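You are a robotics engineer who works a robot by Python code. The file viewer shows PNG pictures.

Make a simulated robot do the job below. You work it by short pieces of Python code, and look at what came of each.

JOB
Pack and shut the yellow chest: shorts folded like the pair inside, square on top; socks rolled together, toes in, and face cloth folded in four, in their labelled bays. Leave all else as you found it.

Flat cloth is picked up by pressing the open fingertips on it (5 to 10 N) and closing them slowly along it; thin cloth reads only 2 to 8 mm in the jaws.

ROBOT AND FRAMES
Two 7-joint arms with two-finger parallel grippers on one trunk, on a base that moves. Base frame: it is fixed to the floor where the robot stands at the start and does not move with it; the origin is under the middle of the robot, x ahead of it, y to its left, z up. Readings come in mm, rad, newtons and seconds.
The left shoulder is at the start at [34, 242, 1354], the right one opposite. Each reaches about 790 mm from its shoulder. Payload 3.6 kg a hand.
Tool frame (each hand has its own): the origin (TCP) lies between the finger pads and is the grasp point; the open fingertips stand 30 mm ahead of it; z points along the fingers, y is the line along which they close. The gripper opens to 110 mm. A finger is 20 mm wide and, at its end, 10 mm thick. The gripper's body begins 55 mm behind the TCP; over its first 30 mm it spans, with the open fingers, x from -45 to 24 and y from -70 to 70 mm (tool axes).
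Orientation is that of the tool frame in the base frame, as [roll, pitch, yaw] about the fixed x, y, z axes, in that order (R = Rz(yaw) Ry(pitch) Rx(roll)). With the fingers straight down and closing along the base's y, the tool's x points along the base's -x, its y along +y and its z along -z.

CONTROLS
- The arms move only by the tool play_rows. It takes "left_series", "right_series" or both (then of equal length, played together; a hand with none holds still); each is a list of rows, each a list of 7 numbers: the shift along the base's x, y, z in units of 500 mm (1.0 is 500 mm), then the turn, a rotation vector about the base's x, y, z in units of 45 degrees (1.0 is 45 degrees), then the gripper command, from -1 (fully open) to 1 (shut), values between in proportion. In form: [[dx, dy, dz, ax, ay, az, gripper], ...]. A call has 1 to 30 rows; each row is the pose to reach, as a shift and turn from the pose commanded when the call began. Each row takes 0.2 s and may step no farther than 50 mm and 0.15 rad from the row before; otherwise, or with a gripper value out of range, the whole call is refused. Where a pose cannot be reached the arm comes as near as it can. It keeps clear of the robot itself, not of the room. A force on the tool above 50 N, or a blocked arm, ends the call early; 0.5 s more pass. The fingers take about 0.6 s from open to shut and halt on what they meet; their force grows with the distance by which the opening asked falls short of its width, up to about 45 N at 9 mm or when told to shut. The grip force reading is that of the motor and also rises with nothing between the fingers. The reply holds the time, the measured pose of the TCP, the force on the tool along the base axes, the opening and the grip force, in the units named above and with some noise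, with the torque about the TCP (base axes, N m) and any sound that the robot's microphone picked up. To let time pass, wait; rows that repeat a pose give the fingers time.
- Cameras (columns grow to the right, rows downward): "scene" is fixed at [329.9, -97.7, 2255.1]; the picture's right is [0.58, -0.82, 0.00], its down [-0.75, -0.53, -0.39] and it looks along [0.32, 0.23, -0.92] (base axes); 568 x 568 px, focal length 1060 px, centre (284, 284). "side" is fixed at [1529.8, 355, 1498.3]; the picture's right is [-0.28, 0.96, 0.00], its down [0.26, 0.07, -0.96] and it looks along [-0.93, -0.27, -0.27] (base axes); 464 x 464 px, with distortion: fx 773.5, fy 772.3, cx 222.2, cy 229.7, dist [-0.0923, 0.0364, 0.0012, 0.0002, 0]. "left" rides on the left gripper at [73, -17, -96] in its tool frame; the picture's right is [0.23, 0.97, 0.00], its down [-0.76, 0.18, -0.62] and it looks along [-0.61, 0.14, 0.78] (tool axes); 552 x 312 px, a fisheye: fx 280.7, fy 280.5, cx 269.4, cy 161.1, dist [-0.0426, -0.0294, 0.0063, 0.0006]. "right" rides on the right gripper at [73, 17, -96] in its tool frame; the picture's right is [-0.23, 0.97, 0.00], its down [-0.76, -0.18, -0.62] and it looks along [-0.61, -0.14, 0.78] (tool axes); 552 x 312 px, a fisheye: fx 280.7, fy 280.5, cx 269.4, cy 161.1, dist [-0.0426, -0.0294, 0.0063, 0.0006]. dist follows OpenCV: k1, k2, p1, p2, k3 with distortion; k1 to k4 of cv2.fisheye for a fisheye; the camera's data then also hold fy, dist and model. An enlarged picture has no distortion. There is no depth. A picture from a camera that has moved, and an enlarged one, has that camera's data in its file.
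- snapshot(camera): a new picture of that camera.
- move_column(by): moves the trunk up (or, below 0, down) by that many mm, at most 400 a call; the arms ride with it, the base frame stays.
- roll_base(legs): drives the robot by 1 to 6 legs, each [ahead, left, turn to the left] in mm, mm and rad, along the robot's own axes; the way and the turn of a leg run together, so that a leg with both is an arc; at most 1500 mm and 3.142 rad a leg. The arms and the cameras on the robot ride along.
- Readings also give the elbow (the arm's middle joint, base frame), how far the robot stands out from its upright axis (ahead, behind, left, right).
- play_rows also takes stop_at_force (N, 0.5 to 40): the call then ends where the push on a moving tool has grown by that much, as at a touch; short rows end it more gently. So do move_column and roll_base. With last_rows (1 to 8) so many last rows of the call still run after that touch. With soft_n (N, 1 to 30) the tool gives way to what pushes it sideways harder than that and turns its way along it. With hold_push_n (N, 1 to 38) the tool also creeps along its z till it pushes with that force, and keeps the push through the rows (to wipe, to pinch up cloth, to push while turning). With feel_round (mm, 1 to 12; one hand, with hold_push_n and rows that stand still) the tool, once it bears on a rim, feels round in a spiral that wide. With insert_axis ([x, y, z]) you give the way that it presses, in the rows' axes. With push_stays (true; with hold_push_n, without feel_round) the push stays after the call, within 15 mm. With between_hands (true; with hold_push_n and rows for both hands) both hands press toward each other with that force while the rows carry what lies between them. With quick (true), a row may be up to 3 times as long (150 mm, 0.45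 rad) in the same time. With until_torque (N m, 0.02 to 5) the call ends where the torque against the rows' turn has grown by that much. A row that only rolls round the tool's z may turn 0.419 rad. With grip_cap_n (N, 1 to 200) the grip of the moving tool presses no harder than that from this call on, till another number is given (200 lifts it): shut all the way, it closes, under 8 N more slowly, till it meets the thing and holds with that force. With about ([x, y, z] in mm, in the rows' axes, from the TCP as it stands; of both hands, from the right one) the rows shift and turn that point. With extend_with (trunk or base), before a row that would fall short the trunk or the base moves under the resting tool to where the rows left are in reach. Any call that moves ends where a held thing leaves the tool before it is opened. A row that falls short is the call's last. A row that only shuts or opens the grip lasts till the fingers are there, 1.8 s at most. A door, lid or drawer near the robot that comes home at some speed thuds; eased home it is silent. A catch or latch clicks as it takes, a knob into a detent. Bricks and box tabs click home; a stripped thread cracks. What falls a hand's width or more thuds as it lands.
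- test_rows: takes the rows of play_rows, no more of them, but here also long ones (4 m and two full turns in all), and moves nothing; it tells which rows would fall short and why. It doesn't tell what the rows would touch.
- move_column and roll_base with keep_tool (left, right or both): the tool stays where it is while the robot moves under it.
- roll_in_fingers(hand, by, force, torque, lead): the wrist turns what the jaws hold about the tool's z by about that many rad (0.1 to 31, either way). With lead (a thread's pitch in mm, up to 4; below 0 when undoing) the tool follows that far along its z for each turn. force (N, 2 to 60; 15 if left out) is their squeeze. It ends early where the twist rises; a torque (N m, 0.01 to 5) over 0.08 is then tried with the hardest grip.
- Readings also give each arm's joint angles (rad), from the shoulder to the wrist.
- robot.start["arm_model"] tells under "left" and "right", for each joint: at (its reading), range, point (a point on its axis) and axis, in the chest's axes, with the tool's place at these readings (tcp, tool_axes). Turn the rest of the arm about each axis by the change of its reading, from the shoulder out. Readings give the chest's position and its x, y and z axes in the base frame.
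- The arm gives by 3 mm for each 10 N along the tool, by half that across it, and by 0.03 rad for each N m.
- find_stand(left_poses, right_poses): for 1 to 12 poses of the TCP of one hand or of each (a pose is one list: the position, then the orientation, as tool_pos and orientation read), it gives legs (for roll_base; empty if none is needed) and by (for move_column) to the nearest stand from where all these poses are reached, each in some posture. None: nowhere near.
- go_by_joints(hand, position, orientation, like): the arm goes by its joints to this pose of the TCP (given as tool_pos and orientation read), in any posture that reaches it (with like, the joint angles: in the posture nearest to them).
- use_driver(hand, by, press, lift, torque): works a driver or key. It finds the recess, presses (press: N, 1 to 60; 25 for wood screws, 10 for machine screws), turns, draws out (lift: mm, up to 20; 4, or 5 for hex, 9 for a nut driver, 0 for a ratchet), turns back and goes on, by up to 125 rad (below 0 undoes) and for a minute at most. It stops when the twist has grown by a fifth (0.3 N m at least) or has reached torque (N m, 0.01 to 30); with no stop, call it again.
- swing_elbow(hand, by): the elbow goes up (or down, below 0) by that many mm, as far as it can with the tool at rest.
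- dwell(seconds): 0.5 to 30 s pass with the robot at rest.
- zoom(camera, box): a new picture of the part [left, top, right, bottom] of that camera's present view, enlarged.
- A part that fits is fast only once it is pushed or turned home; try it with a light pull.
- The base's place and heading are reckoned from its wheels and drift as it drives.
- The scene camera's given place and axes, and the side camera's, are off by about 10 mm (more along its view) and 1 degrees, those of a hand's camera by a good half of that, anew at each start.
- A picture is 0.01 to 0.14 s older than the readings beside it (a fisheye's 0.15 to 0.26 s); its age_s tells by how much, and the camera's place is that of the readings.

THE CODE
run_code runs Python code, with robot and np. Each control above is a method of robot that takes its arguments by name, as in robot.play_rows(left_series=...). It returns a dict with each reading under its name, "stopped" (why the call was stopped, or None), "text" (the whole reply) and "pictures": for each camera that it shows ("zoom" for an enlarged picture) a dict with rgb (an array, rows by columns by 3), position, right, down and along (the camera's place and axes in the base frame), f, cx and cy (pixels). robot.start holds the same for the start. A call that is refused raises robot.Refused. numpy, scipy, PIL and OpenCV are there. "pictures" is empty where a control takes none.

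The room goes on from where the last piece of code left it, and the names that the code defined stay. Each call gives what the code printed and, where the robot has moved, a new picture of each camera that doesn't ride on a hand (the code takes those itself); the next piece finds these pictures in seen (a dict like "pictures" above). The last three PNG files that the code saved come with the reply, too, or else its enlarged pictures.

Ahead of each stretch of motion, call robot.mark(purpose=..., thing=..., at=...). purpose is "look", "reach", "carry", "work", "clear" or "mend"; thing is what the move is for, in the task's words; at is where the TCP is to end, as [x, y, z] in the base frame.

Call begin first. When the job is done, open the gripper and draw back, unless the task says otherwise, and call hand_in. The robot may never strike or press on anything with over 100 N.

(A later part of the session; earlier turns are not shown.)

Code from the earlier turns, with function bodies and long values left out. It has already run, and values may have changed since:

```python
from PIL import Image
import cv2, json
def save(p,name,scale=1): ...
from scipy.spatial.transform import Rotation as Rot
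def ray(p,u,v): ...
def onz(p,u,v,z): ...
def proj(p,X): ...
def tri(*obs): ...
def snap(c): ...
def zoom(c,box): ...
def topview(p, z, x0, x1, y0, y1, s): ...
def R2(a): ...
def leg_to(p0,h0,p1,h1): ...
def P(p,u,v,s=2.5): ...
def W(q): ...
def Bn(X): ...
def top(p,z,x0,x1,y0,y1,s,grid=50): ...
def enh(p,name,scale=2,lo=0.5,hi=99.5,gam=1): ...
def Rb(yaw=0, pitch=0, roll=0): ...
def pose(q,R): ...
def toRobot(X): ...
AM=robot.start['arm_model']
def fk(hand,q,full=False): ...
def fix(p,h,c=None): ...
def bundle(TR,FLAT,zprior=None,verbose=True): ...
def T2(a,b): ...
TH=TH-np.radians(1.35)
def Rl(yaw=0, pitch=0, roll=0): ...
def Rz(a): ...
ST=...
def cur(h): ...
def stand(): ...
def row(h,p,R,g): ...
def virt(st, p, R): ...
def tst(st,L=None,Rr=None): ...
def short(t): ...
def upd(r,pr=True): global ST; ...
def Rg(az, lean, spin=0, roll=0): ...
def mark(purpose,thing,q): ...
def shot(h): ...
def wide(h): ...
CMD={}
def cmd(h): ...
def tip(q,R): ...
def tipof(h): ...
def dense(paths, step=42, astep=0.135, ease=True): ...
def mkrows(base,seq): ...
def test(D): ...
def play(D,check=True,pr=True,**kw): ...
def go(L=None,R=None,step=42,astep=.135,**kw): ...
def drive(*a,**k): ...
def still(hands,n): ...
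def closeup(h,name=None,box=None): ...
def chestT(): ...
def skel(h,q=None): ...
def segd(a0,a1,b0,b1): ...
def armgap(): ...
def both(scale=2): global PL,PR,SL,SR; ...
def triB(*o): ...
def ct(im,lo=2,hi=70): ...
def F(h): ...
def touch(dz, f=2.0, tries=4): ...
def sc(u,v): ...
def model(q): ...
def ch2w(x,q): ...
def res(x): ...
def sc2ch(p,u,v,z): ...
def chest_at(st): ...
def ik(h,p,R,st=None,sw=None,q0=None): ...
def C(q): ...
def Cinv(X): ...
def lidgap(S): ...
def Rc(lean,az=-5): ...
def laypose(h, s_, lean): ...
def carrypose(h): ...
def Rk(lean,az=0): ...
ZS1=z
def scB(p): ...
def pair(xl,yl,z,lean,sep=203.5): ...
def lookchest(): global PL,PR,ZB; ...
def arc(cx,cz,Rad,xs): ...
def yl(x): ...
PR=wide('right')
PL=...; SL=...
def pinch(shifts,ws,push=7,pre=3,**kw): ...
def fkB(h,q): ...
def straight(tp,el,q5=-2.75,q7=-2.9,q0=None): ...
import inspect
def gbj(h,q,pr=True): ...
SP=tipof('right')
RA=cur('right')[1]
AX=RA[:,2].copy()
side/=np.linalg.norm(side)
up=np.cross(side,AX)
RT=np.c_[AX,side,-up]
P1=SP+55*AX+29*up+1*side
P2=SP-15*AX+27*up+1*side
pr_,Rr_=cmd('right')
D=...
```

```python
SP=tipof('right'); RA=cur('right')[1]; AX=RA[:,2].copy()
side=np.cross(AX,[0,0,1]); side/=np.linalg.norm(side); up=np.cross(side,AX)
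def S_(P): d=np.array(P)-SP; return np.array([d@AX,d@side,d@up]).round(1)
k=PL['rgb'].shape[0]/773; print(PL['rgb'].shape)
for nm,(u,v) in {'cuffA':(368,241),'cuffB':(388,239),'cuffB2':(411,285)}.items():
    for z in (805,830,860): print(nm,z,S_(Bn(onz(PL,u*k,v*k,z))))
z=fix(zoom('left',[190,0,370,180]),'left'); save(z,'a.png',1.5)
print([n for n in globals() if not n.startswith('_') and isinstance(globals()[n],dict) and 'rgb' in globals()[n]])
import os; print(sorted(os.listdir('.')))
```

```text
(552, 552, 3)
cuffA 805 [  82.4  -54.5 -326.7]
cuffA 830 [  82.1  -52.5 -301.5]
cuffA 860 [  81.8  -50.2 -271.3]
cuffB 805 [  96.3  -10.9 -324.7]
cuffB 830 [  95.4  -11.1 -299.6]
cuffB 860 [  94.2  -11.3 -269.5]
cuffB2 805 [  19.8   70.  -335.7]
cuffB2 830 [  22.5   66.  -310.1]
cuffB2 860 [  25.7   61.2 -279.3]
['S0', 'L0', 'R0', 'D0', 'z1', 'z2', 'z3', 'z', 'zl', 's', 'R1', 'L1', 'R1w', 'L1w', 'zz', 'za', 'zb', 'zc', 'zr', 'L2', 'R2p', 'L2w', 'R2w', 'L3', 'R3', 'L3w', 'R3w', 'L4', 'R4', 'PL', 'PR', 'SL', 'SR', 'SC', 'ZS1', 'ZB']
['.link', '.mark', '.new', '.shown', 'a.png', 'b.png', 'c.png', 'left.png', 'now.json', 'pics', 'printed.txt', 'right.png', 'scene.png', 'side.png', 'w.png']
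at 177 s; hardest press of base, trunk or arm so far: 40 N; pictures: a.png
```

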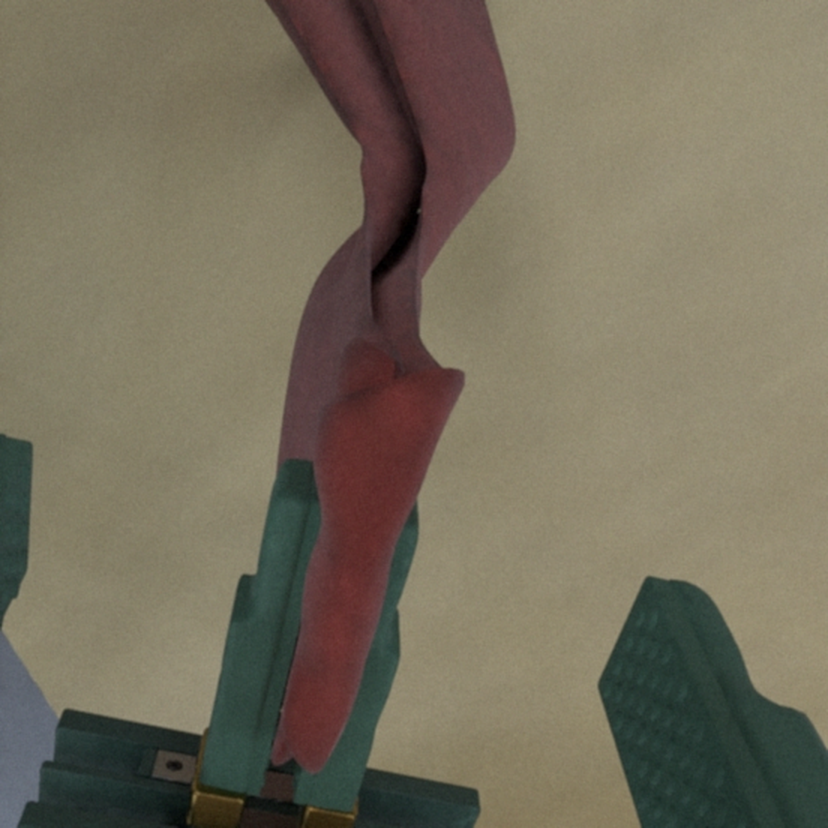

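```python
print(sorted(os.listdir('pics'))[-10:],len(os.listdir('pics')))
ims=[]
for n in ['ZS1','ZB','L4','R4']:
    p=globals()[n]; im=Image.fromarray(np.asarray(p['rgb']).astype('uint8')); im=im.resize((int(im.width*400/im.height),400)); ims.append(np.array(im))
Image.fromarray(np.hstack(ims)).save('a.png')
print(np.round(AM['right']['range'],2))
for el,z in ((-8,1140),(0,1150),(0,1180),(6,1180),(12,1200),(12,1230),(18,1250)):
    q,p,R,pts,e=straight(np.array([325,1075,z]),el,q0=np.array(ST['right_joint angles']))
    print(el,z,q[:4].round(2),R[:,2].round(2),pts[3].round(),round(e,1))
for q5 in (2.57,1.5,0,-1.5,-2.0,-2.82):
    q=np.array(ST['right_joint angles']); q[4]=q5; q[5]=.3
    print(q5,(fkB('right',q)[1][:,2]-AX)@np.c_[AX,side,up]/.3)
```

```text
['356_left.json', '356_left.png', '357_right.json', '357_right.png', '358_scene.json', '358_scene.png', '358_side.json', '358_side.png', '359_zoom.json', '359_zoom.png'] 522
[[-1.15  2.97]
 [-0.4   2.57]
 [-2.57  2.57]
 [ 0.03  2.51]
 [-2.86  2.86]
 [-2.86  2.86]
 [-3.    3.  ]]
-8 1140 [ 2.44  0.54 -1.87  1.92] [ 0.48  0.87 -0.14] [  59.  645. 1198.] 0.0
0 1150 [ 2.21  0.59 -1.66  1.91] [ 0.44  0.9  -0.  ] [  77.  631. 1141.] 0.0
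0 1180 [ 2.31  0.57 -1.7   1.89] [ 0.46  0.89 -0.  ] [  68.  636. 1169.] 0.0
6 1180 [ 2.11  0.58 -1.53  1.89] [0.42 0.9  0.1 ] [  84.  631. 1120.] 0.0
12 1200 [ 1.98  0.56 -1.38  1.87] [0.4  0.89 0.21] [  95.  635. 1089.] 0.0
12 1230 [ 2.08  0.55 -1.41  1.84] [0.41 0.89 0.21] [  91.  638. 1117.] 0.0
18 1250 [ 1.96  0.51 -1.27  1.82] [0.39 0.87 0.31] [ 103.  647. 1088.] 0.0
2.57 [-0.10644228  0.46719271  0.69261105]
1.5 [-0.10900815 -0.40370102  0.74255159]
0 [-0.11614607 -0.79604127 -0.35576432]
-1.5 [-0.1151766   0.27174778 -0.82479451]
-2.0 [-0.11277997  0.62440137 -0.59064683]
-2.82 [-0.10862247  0.84197394  0.05574134]
at 177 s; hardest press of base, trunk or arm so far: 40 N; pictures: none, as the robot has not moved
```

View a.png

```text
The path a.png is not an absolute path, it should start with `/`. Maybe you meant /a.png?
```

```python
fs=sorted([f for f in os.listdir('pics') if f.endswith('.png') and 'scene' not in f and 'side' not in f],key=lambda f:int(f.split('_')[0]))
fs=fs[-70:]
T=[]
for f in fs:
    im=Image.open('pics/'+f).convert('RGB').resize((150,150)); a=np.array(im); cv2.putText(a,f[:-4],(2,12),0,.45,(255,255,0),1); T.append(a)
Image.fromarray(np.vstack([np.hstack(T[i:i+10]) for i in range(0,70,10)])).save('b.png')
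print(os.getcwd())
```

```text
/workdir/runs/start0
at 177 s; hardest press of base, trunk or arm so far: 40 N; pictures: b.png
```

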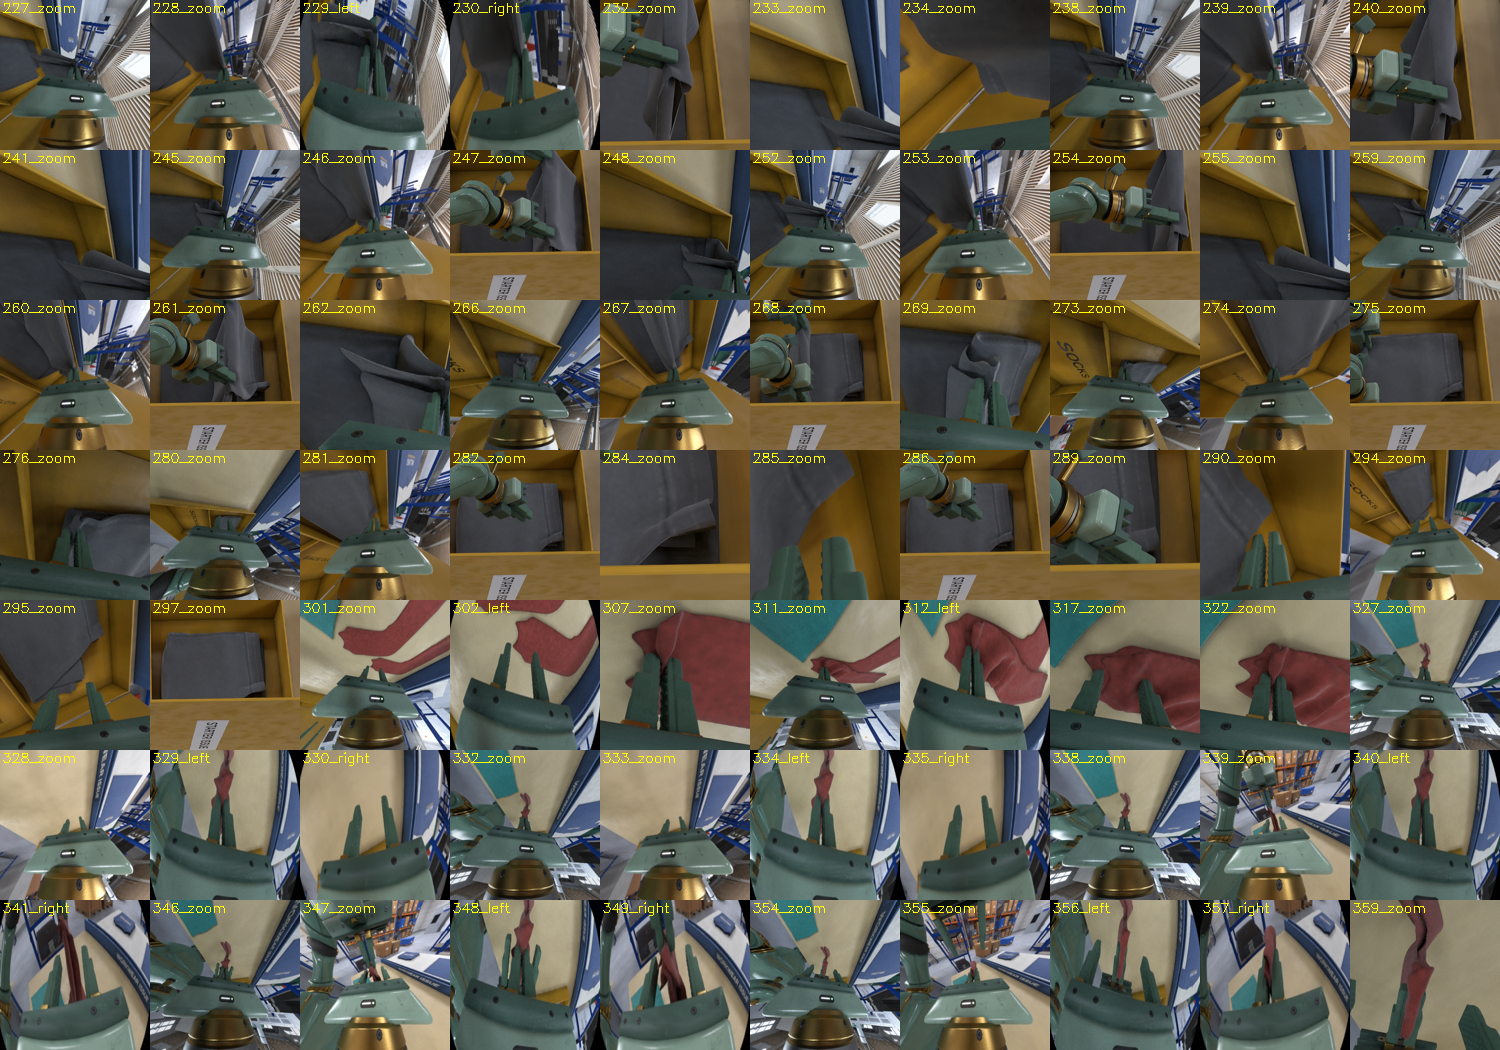

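```python
import json
def loadp(n,h):
    d=json.load(open('pics/%s.json'%n)); d['rgb']=np.array(Image.open('pics/%s.png'%n).convert('RGB')); return d
d=loadp('301_zoom','left'); print({k:v for k,v in d.items() if k!='rgb'})
try:
    p=fix(d,'left'); a=top(p,803,250,750,950,1500,0.8)
    b=top(ZS1,803,250,750,950,1500,0.8)
    Image.fromarray(np.hstack([a,b])).save('a.png')
except Exception as e: print(e)
```

```text
{'position': [1911.7, 853.2, 1010.2], 'right': [0.9815, -0.1917, -0.004], 'down': [-0.1478, -0.7699, 0.6208], 'along': [-0.1221, -0.6088, -0.7839], 'f': 128.7, 'cx': 275.8, 'cy': 275.8, 'age_s': 0.182}
at 177 s; hardest press of base, trunk or arm so far: 40 N; pictures: a.png
```

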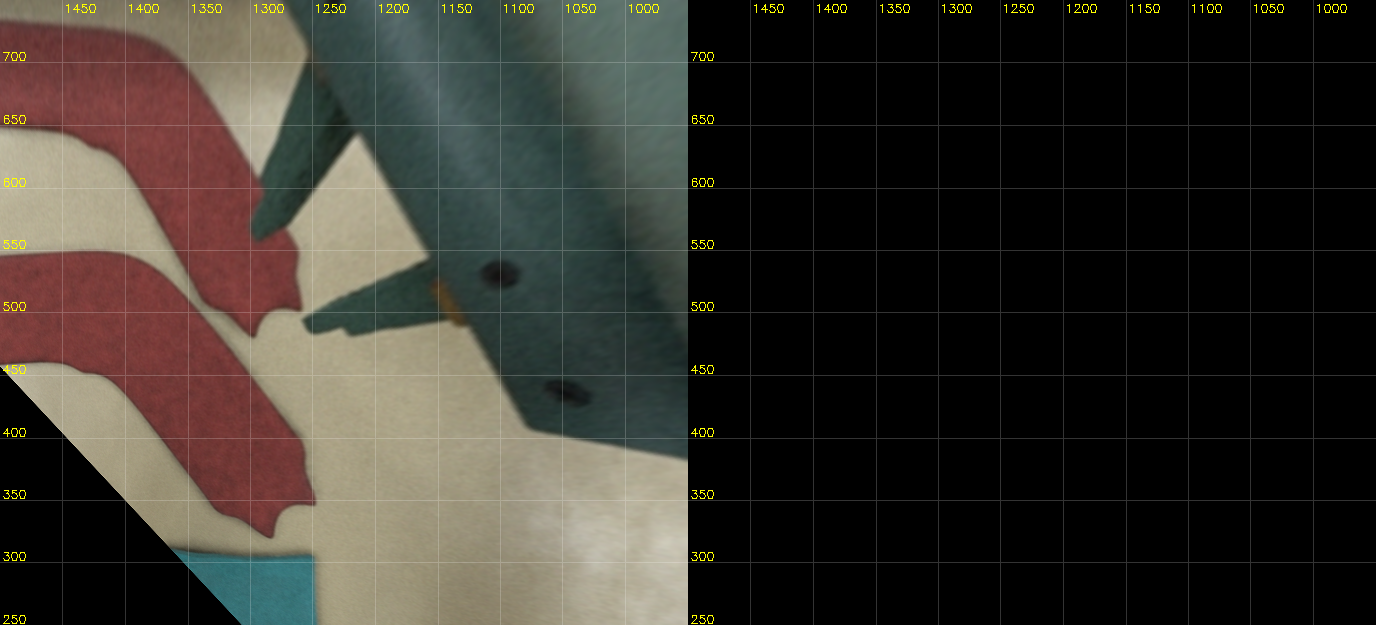

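```python
q=np.array(ST['right_joint angles']); q[4]=-0.1; q[5]=0; q[6]=-0.15
mark('work','socks',cur('right')[0])
r=gbj('right',q)
both(); z=fix(zoom('left',[190,0,370,180]),'left'); save(z,'a.png',1.5)
```

```text
Traceback (most recent call last):
  File "code77", line 3, in <module>
    r=gbj('right',q)
  File "code69", line 3, in gbj
    r=robot.go_by_joints(hand=h,position=W(p).tolist(),orientation=Rot.from_matrix(Rz(TH)@R).as_euler('xyz').tolist(),like=[float(v) for v in q])
Refused: it found no way there; nothing moved
at 177 s; hardest press of base, trunk or arm so far: 40 N; pictures: scene, side
```

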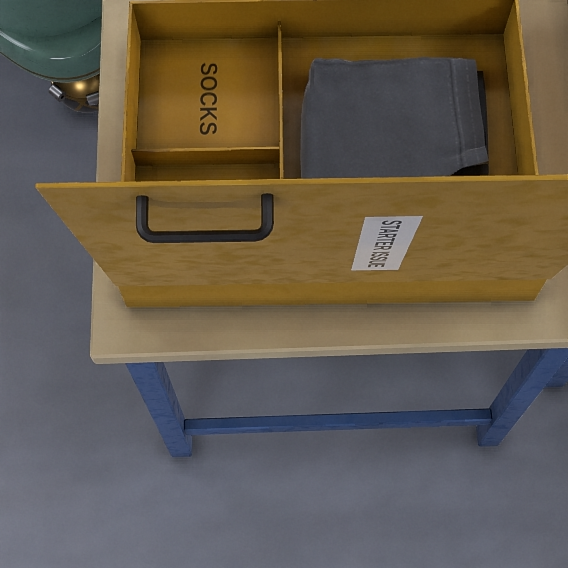

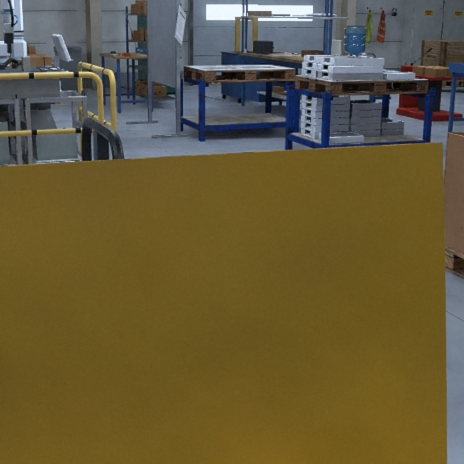

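```python
AXb=Rz(TH)@AX
def rollrows(angs,g=1.0): return [[0,0,0,*(AXb*a/(np.pi/4)),g] for a in angs]
for tot in (3.0,5.4,8,10.5):
    n=int(np.ceil(tot/.4)); print(tot,robot.test_rows(right_series=rollrows(-np.linspace(0,tot,n+1)[1:]))['text'])
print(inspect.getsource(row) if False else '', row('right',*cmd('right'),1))
print(mkrows(cmd('right'),[(cmd('right')[0],cmd('right')[1],0)]))
```

```text
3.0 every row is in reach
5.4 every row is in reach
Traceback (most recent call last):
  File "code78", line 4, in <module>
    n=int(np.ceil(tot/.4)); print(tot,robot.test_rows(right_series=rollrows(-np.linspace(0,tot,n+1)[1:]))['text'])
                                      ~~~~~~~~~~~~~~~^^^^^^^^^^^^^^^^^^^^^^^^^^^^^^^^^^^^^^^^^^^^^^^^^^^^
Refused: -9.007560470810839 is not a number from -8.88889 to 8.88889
at 177 s; hardest press of base, trunk or arm so far: 40 N; pictures: scene, side
```

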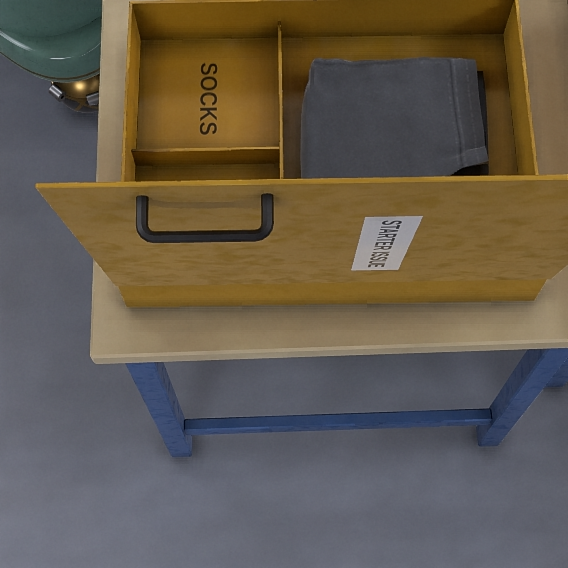

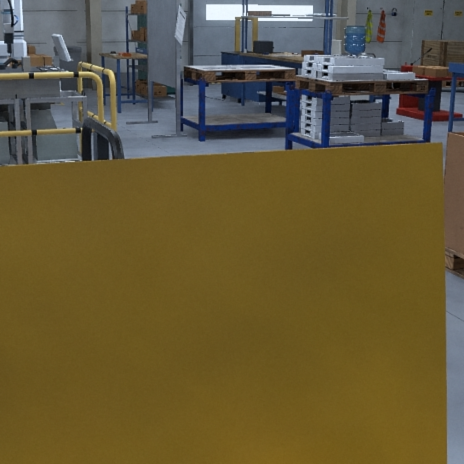

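```python
def rollby(tot,step=.26,pr=True):
    ax=Rz(TH)@cmd('right')[1][:,2]; n=int(np.ceil(abs(tot)/step))+1; wt=np.ones(n); wt[0]=wt[-1]=.5
    a=np.cumsum(wt)/wt.sum()*tot
    p,R=cmd('right')
    r=robot.play_rows(right_series=[[0,0,0,*(ax*x/(np.pi/4)),1.0] for x in a]); upd(r,pr)
    CMD['right']=(p,R@Rz(tot))
    if r['stopped'] or Rot.from_matrix(CMD['right'][1]@cur('right')[1].T).magnitude()>.05: CMD.pop('right')
    return r
mark('work','socks',cur('right')[0])
r=rollby(-5.4)
both(); z=fix(zoom('left',[190,0,370,180]),'left'); save(z,'a.png',1.5)
```

```text
t=182.2 stand [-222.4, 1087.8, -11.1, 1055.8]
  left [334.8, 1094.9, 1237.1] z [-0.068, -0.12, -0.99] x [0.48, 0.87, -0.14] F [-0.1, 0.9, 0.5] T [-0.11, -0.01, 0.03] w 84.0 gf 0.0 q [2.71, 0.16, -1.95, 0.75, -1.8, 2.66, 0.82] elb [159.0, 1281.0, 1278.0]
  right [310.3, 1048.7, 1144.5] z [0.482, 0.865, -0.14] x [0.72, -0.3, 0.63] F [0.3, -0.3, -0.7] T [0.13, 0.03, 0.07] w 6.5 gf 22.9 q [2.23, 0.58, -1.61, 1.92, 1.54, -0.24, -1.76] elb [76.0, 633.0, 1148.0]
  >> right joints allow a turn about the tool's z of: [5.934, -5.585] | hardest press of base, trunk or arm so far: 40 N | stops so far: 1
at 187 s; hardest press of base, trunk or arm so far: 40 N; pictures: scene, side, left.png, right.png, a.png
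```

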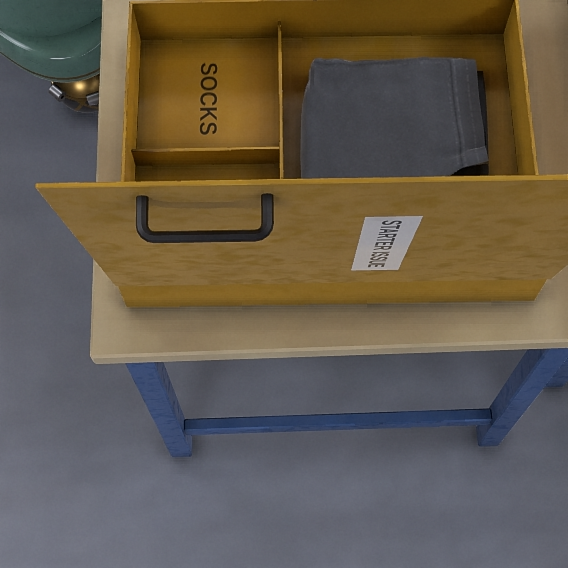

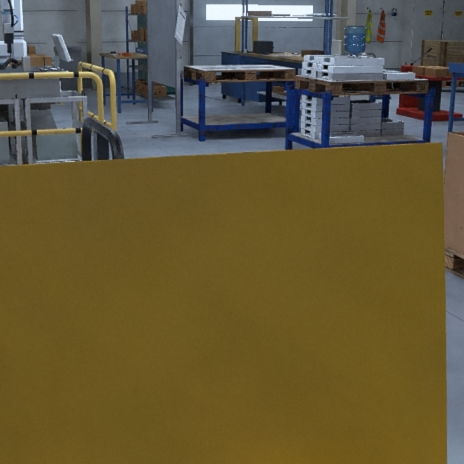

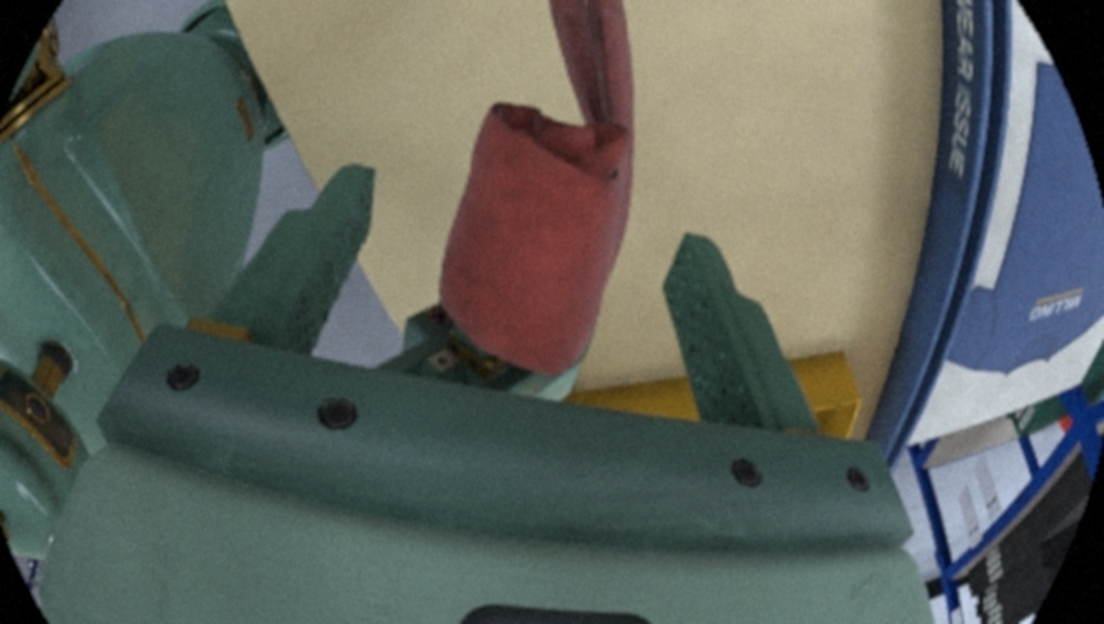

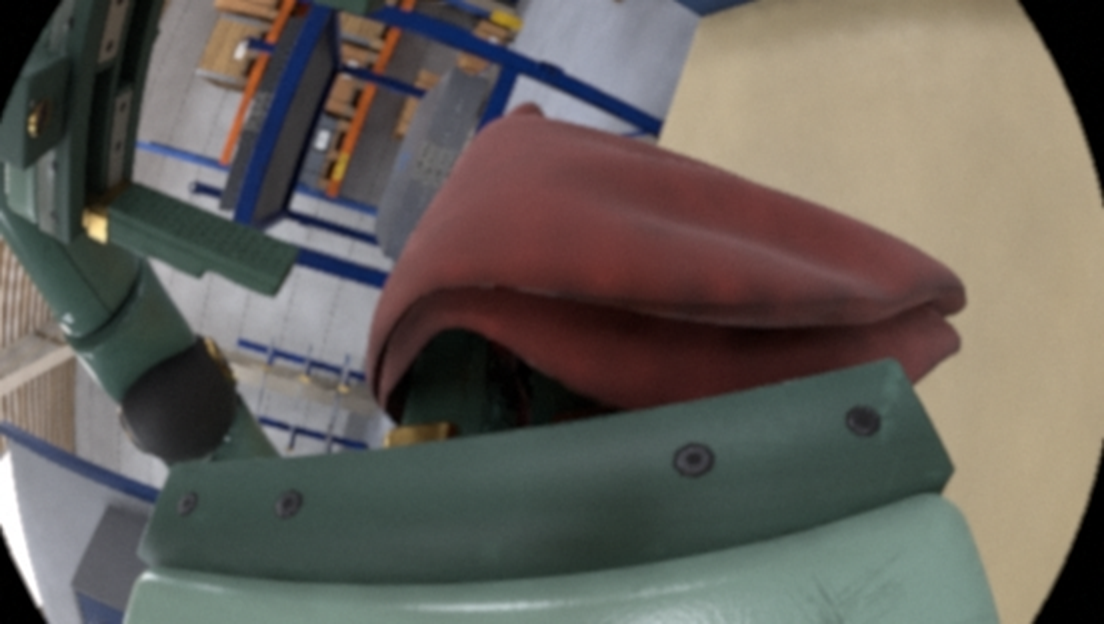

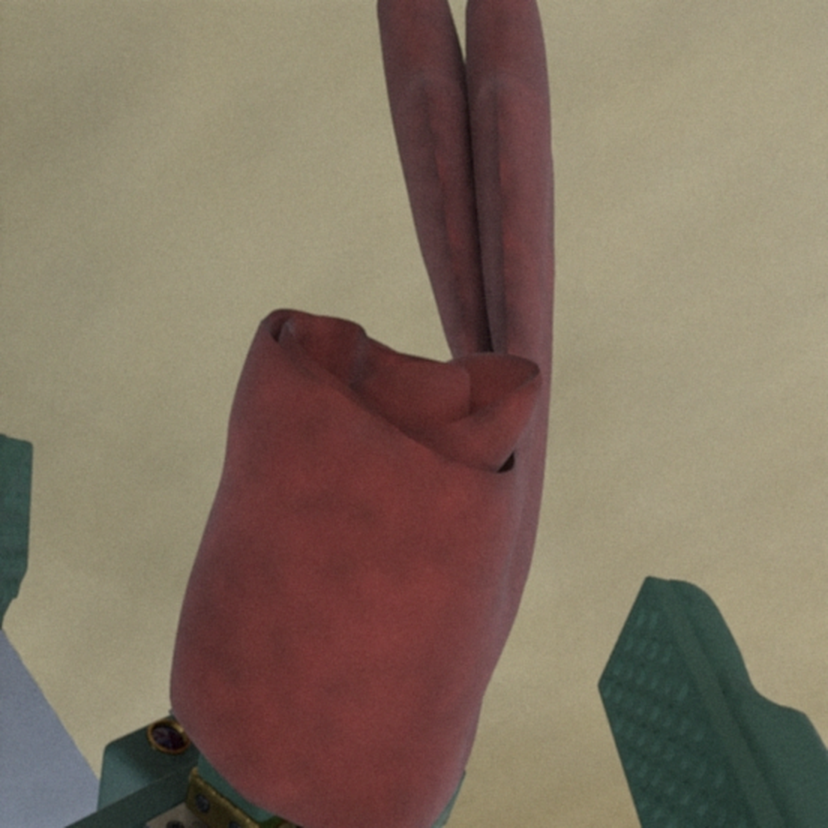

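```python
Image.fromarray(np.hstack([PL['rgb'],PR['rgb']]).astype('uint8')).resize((1546,773),Image.LANCZOS).save('w.png')
def onplane(p,u,v,n,off):
    o,d=ray(p,u,v); o=Bn(o); d=Rz(-TH)@d
    t=(off-(o-SP)@n)/(d@n); return S_(o+t*d)
for nm,(u,v),h in (('far-left',(497,104),12),('far-right',(613,180),15),('near-left',(443,305),10),('near-mid',(545,373),20),('inner',(625,128),5)):
    print(nm,onplane(SL,u/2,v/2,up,h))
for tot in (4.0,5.0,5.5):
    AXb=Rz(TH)@cur('right')[1][:,2]
    n=int(np.ceil(tot/.3)); print(tot,robot.test_rows(right_series=rollrows(-np.linspace(0,tot,n+1)[1:]))['text'])
```

```text
far-left [ 24.5 -15.5  12. ]
far-right [ 7.  30.8 15. ]
near-left [-65.4 -21.   10. ]
near-mid [-84.3  27.9  20. ]
inner [24.7 31.6  5. ]
4.0 every row is in reach
5.0 right hand would fall short: row 17 (row 17: joint 1, 3, 7 at its end (1 is at the shoulder); short by 1.0 mm and 0.209 rad; another posture of the arm reaches the last pose; with extend_with the robot looks for a place from which the rows are in reach)
5.5 right hand would fall short: row 17, 18, 19 (row 17: joint 1, 3, 7 at its end (1 is at the shoulder); short by 1.0 mm and 0.14 rad; another posture of the arm reaches the last pose; with extend_with the robot looks for a place from which the rows are in reach)
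at 192 s; hardest press of base, trunk or arm so far: 40 N; pictures: scene, side, w.png
```

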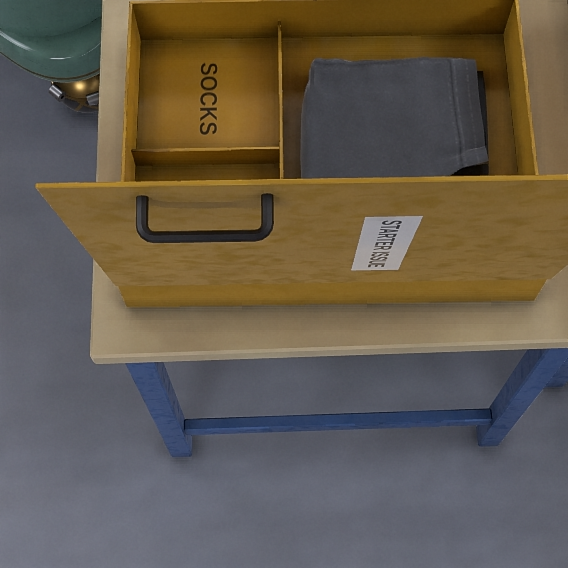

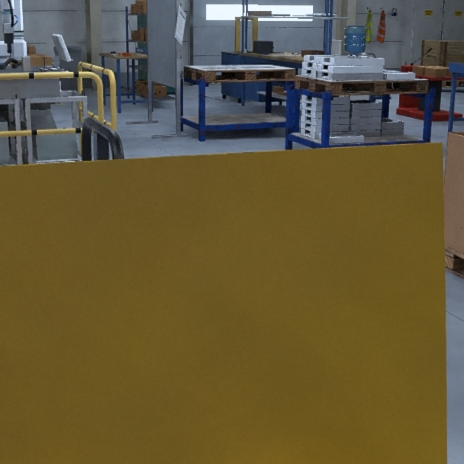

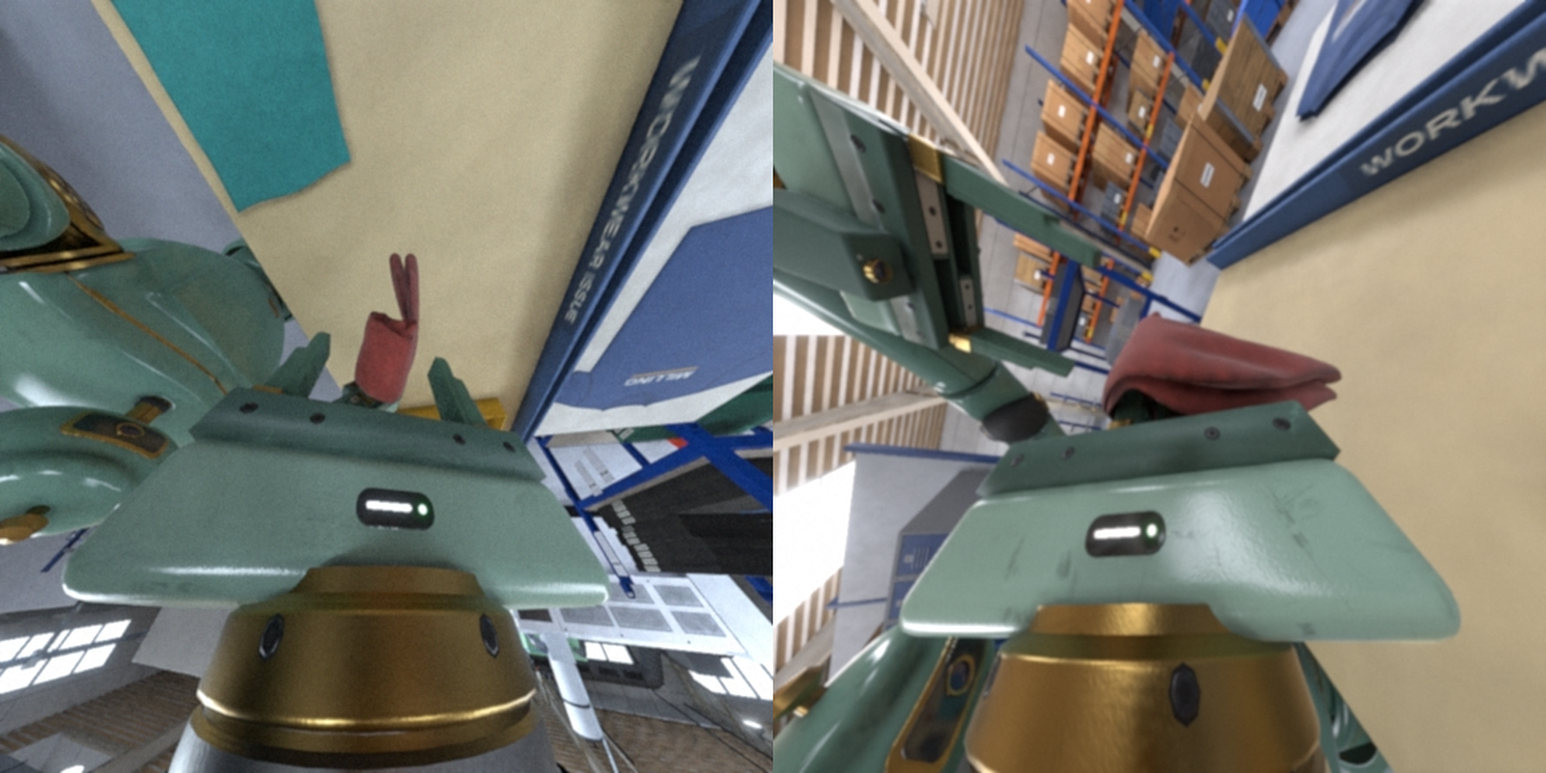

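```python
print('camR',S_(Bn(PR['position'])),'camL',S_(Bn(PL['position'])))
k=552/773
for a,b in (((412,256),(567,375)),((394,256),(564,396))):
    X,e=triB((PL,a[0]*k,a[1]*k),(PR,b[0]*k,b[1]*k)); print(S_(X),e)
for u,v in ((965,300),(900,305),(750,325),(600,305),(500,290),(925,255),(800,195),(650,140)):
    print((u,v),[onplane(SR,u/2,v/2,side,s).tolist() for s in (20,30)])
z=fix(zoom('right',[320,40,520,240]),'right'); enh(z,'a.png',1.5)
```

```text
camR [-127.8   69.1   31.9] camL [ 75.8 -14.1 201.6]
[  79.5   48.1 -271.4] [3.3, 3.3]
[  71.8   17.2 -298.5] [8.6, 8.6]
(965, 300) [[395.6, 20.0, -739.3], [289.1, 30.0, -582.4]]
(900, 305) [[78.3, 20.0, -221.6], [36.4, 30.0, -170.0]]
(750, 325) [[-29.8, 20.0, -50.7], [-49.7, 30.0, -33.9]]
(600, 305) [[-47.7, 20.0, -6.1], [-64.0, 30.0, 1.7]]
(500, 290) [[-54.9, 20.0, 13.3], [-69.7, 30.0, 17.1]]
(925, 255) [[476.8, 20.0, -679.8], [353.8, 30.0, -535.0]]
(800, 195) [[177.7, 20.0, -188.4], [115.5, 30.0, -143.6]]
(650, 140) [[89.2, 20.0, -47.2], [45.0, 30.0, -31.1]]
at 193 s; hardest press of base, trunk or arm so far: 40 N; pictures: a.png
```

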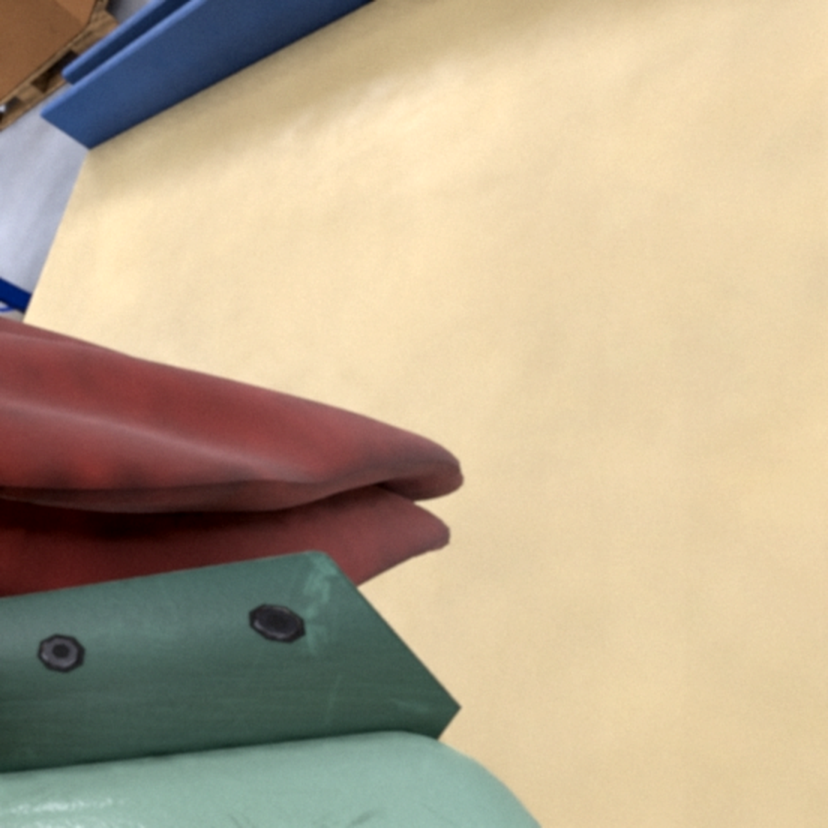

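```python
q0=np.array(ST['right_joint angles'])
for el in (8,12,16,20):
    q,p,R,pts,e=straight(SP+[0,0,-3],el,q5=0.3,q7=q0[6],q0=q0)
    print(el,q.round(2),R[:,2].round(2),pts[3].round(),round(e,1))
qB,p,R,pts,e=straight(SP+[0,0,-3],16,q5=0.3,q7=q0[6],q0=q0)
for t in np.linspace(0,1,6):
    p,R,pts=fkB('right',q0+(qB-q0)*t); print(S_(p+30*R[:,2]),R[:,2].round(2),pts[3].round())
print(np.round(skel('right',qB)),np.round(skel('right')))
```

```text
8 [ 1.9   0.58 -1.43  1.92  0.3   0.   -1.76] [0.41 0.9  0.14] [  92.  628. 1064.] 0.0
12 [ 1.77  0.56 -1.33  1.92  0.3   0.   -1.76] [0.4  0.89 0.21] [  96.  633. 1032.] 0.0
16 [ 1.65  0.53 -1.23  1.92  0.3   0.   -1.76] [0.4  0.88 0.28] [  97.  641. 1000.] 0.0
20 [ 1.53  0.49 -1.14  1.92  0.3   0.   -1.76] [0.4  0.85 0.34] [ 97. 652. 969.] 0.0
[-0.9  0.   0.9] [ 0.48  0.86 -0.14] [  76.  633. 1148.]
[ 5.5 -0.4  2.9] [ 0.47  0.88 -0.05] [  87.  634. 1120.]
[ 8.4 -1.2  4.6] [0.45 0.89 0.04] [  94.  635. 1091.]
[ 8.1 -1.7  4.9] [0.43 0.89 0.13] [  99.  636. 1061.]
[ 5.2 -1.4  2.7] [0.41 0.89 0.21] [ 100.  639. 1030.]
[ 0.4 -0.  -3. ] [0.4  0.88 0.28] [  97.  641. 1000.]
[[-150.  827. 1050.]
 [  97.  641. 1000.]
 [ 238.  882. 1076.]
 [ 313. 1049. 1129.]] [[-150.  827. 1050.]
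 [  76.  633. 1148.]
 [ 218.  884. 1172.]
 [ 310. 1048. 1145.]]
at 193 s; hardest press of base, trunk or arm so far: 40 N; pictures: none, as the robot has not moved
```

```python
qB,p,R,pts,e=straight(SP+[0,0,-3],16,q5=0.3,q7=q0[6],q0=q0)
mark('work','socks',p)
try:
    r=gbj('right',qB)
    both(); z=fix(zoom('left',[190,0,370,180]),'left'); save(z,'a.png',1.5)
except robot.Refused as e: print('REF',e)
```

```text
REF it found no way there; nothing moved
at 193 s; hardest press of base, trunk or arm so far: 40 N; pictures: scene, side
```

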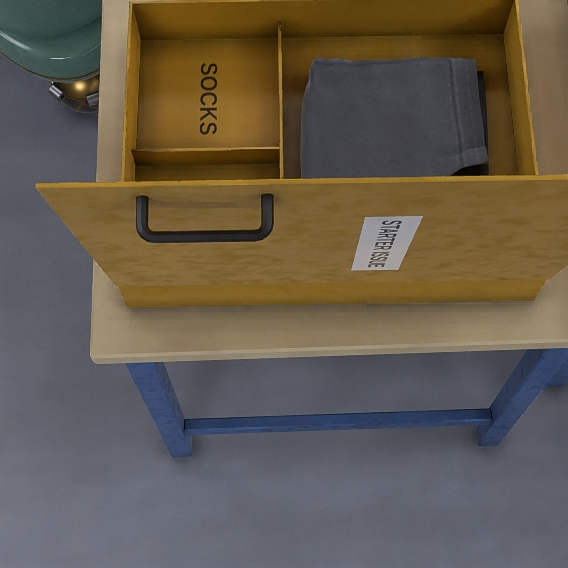

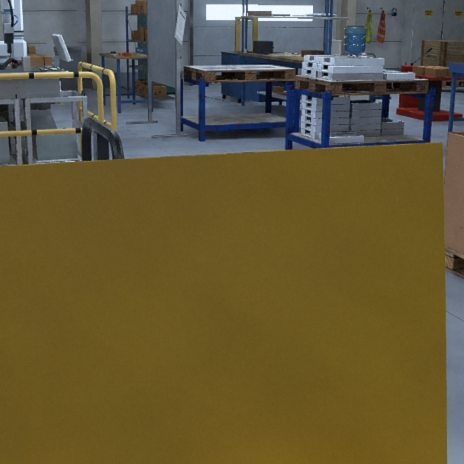

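```python
AXh=np.cross([0,0,1],side); print(AXh)
def RLs(lean):  # left hand over the spindle line, fingers leaning toward the spindle by lean
    a=np.radians(lean); z=-np.cos(a)*np.array([0,0,1.])-np.sin(a)*AXh; return np.c_[np.cross(side,z),side,z]
print(RLs(8).round(2))
for d,h,lean in ((150,70,35),(170,60,45),(190,60,45)):
    R_=RLs(lean); P=SP+d*AXh+[0,0,h]
    q,S,e,sw=ik('left',tip(P,R_),R_); print(d,h,lean,q.round(2),round(e,1),S.round().tolist())
    print(test({'left':[(tip(P,R_),R_,84)]}))
```

```text
[ 0.48646278  0.8737013  -0.        ]
[[ 0.48  0.87 -0.07]
 [ 0.87 -0.49 -0.12]
 [-0.14  0.   -0.99]]
150 70 35 [ 2.63  0.35 -2.36  0.46 -1.46  2.86  0.28] 15.8 [[-55.0, 1301.0, 1050.0], [189.0, 1343.0, 1242.0], [441.0, 1320.0, 1383.0], [398.0, 1220.0, 1228.0]]
left hand would fall short: row 1 (row 1: joint 3, 6 at its end (1 is at the shoulder); short by 43.0 mm and 0.14 rad; the last pose is in reach with the trunk moved by 100.0 mm; with extend_with the robot looks for a place from which the rows are in reach)
170 60 45 [ 2.56  0.43 -2.35  0.45 -1.35  2.86  0.28] 19.6 [[-55.0, 1301.0, 1050.0], [199.0, 1364.0, 1223.0], [460.0, 1363.0, 1348.0], [407.0, 1239.0, 1214.0]]
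left hand would fall short: row 1 (row 1: joint 3, 6 at its end (1 is at the shoulder); short by 53.0 mm and 0.192 rad; no clear posture reaches the last pose from here; it does with the base 100.0 mm ahead and 0.0 to the left; it does with the tool turned by [-0.209, -0.401, 0.262] rad about the base axes; with extend_with the robot looks for a place from which the rows are in reach)
190 60 45 [ 2.56  0.45 -2.37  0.43 -1.34  2.86  0.24] 27.8 [[-55.0, 1301.0, 1050.0], [199.0, 1371.0, 1220.0], [460.0, 1381.0, 1345.0], [412.0, 1255.0, 1211.0]]
left hand would fall short: row 1 (row 1: joint 3, 6 at its end (1 is at the shoulder); short by 74.0 mm and 0.244 rad; no clear posture reaches the last pose from here; it does with the base 100.0 mm ahead and 0.0 to the left; it does with the tool turned by [-0.367, -0.052, 0.367] rad about the base axes; with extend_with the robot looks for a place from which the rows are in reach)
at 193 s; hardest press of base, trunk or arm so far: 40 N; pictures: scene, side
```

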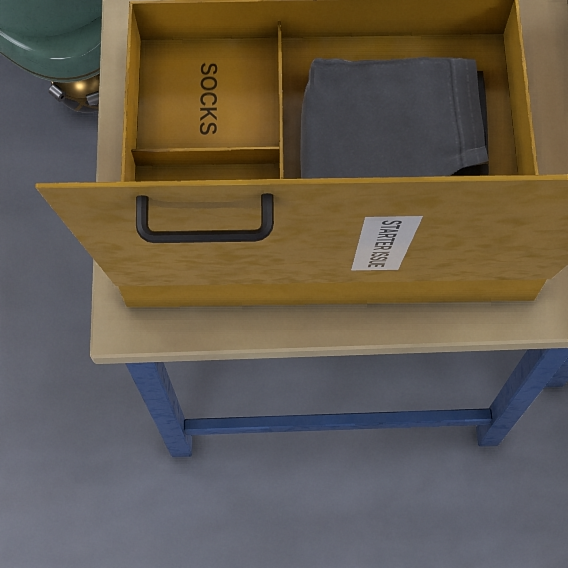

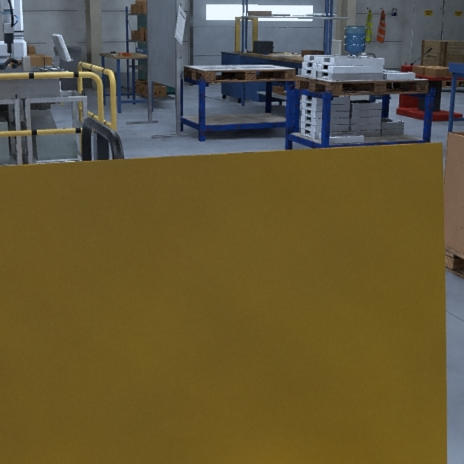

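```python
ok=False
for t in (0.6,0.3):
    q=q0+(qB-q0)*t
    try:
        mark('work','socks',fkB('right',q)[0]); r=gbj('right',q); ok=True; print('took',t); break
    except robot.Refused as e: print(t,'REF',e)
def RLr(roll,lean=0):
    return Rot.from_rotvec(AXh*np.radians(roll)).as_matrix()@RLs(lean)
print(RLr(-40).round(2))
for d,s,h,roll in ((70,-120,60,-45),(70,-140,40,-60),(90,-130,80,-45),(110,-100,60,-35)):
    R_=RLr(roll); P=SP+d*AXh+s*side+[0,0,h]
    q,S,e,sw=ik('left',tip(P,R_),R_); print(d,s,h,roll,q.round(2),round(e,1),S.round().tolist())
    print(test({'left':[(tip(P,R_),R_,84)]}))
```

```text
t=196.8 stand [-222.4, 1087.8, -11.1, 1056.4]
  left [334.6, 1094.9, 1237.1] z [-0.067, -0.118, -0.991] x [0.48, 0.87, -0.14] F [-0.1, 0.8, 0.1] T [-0.11, -0.03, 0.02] w 84.0 gf 0.0 q [2.71, 0.16, -1.95, 0.75, -1.8, 2.66, 0.83] elb [159.0, 1282.0, 1278.0]
  right [314.7, 1056.6, 1139.8] z [0.434, 0.892, 0.126] x [0.37, -0.3, 0.88] F [0.2, -0.7, -0.8] T [0.06, 0.04, 0.05] w 6.5 gf 23.2 q [2.04, 0.56, -1.57, 1.92, -0.88, -0.12, 0.02] elb [91.0, 634.0, 1101.0]
  >> hardest press of base, trunk or arm so far: 40 N | stops so far: 1
took 0.6
[[ 0.49  0.67  0.56]
 [ 0.87 -0.37 -0.31]
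 [ 0.    0.64 -0.77]]
70 -120 60 -45 [ 2.97  0.99 -1.64  2.09 -1.76  1.78  1.9 ] 1.4 [[-55.0, 1301.0, 1051.0], [81.0, 1524.0, 1225.0], [118.0, 1269.0, 1356.0], [236.0, 1204.0, 1221.0]]
every row is in reach
70 -140 40 -60 [ 2.97  1.19 -1.58  2.41 -1.89  1.6   2.15] 2.5 [[-55.0, 1301.0, 1051.0], [63.0, 1561.0, 1180.0], [70.0, 1294.0, 1290.0], [214.0, 1215.0, 1195.0]]
every row is in reach
90 -130 80 -45 [ 2.97  1.02 -1.6   2.02 -1.78  1.88  1.78] 1.8 [[-55.0, 1301.0, 1051.0], [78.0, 1530.0, 1219.0], [119.0, 1290.0, 1376.0], [237.0, 1226.0, 1241.0]]
every row is in reach
110 -100 60 -35 [ 2.97  0.94 -1.77  1.86 -1.72  1.89  1.63] 1.1 [[-55.0, 1301.0, 1051.0], [88.0, 1512.0, 1234.0], [181.0, 1280.0, 1380.0], [276.0, 1227.0, 1225.0]]
every row is in reach
at 199 s; hardest press of base, trunk or arm so far: 40 N; pictures: scene, side
```

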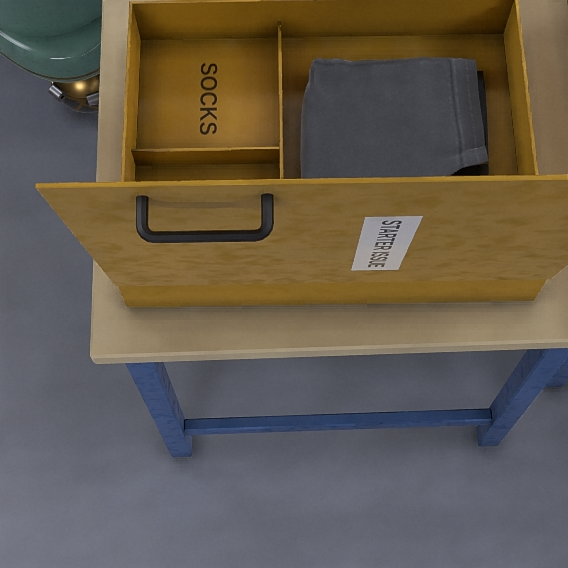

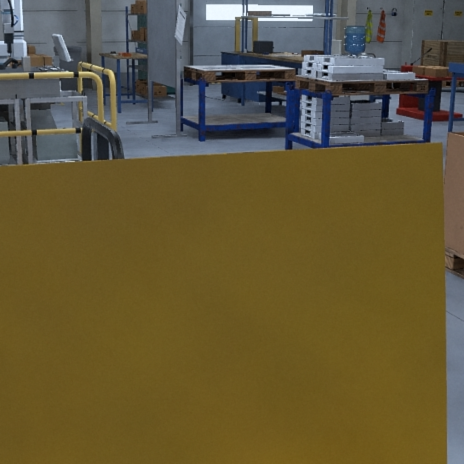

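```python
def look():
    both(); z=fix(zoom('left',[190,0,370,180]),'left'); save(z,'left.png',1.5); return z
z=look()
```

```text
at 206 s; hardest press of base, trunk or arm so far: 40 N; pictures: w.png, right.png, left.png
```

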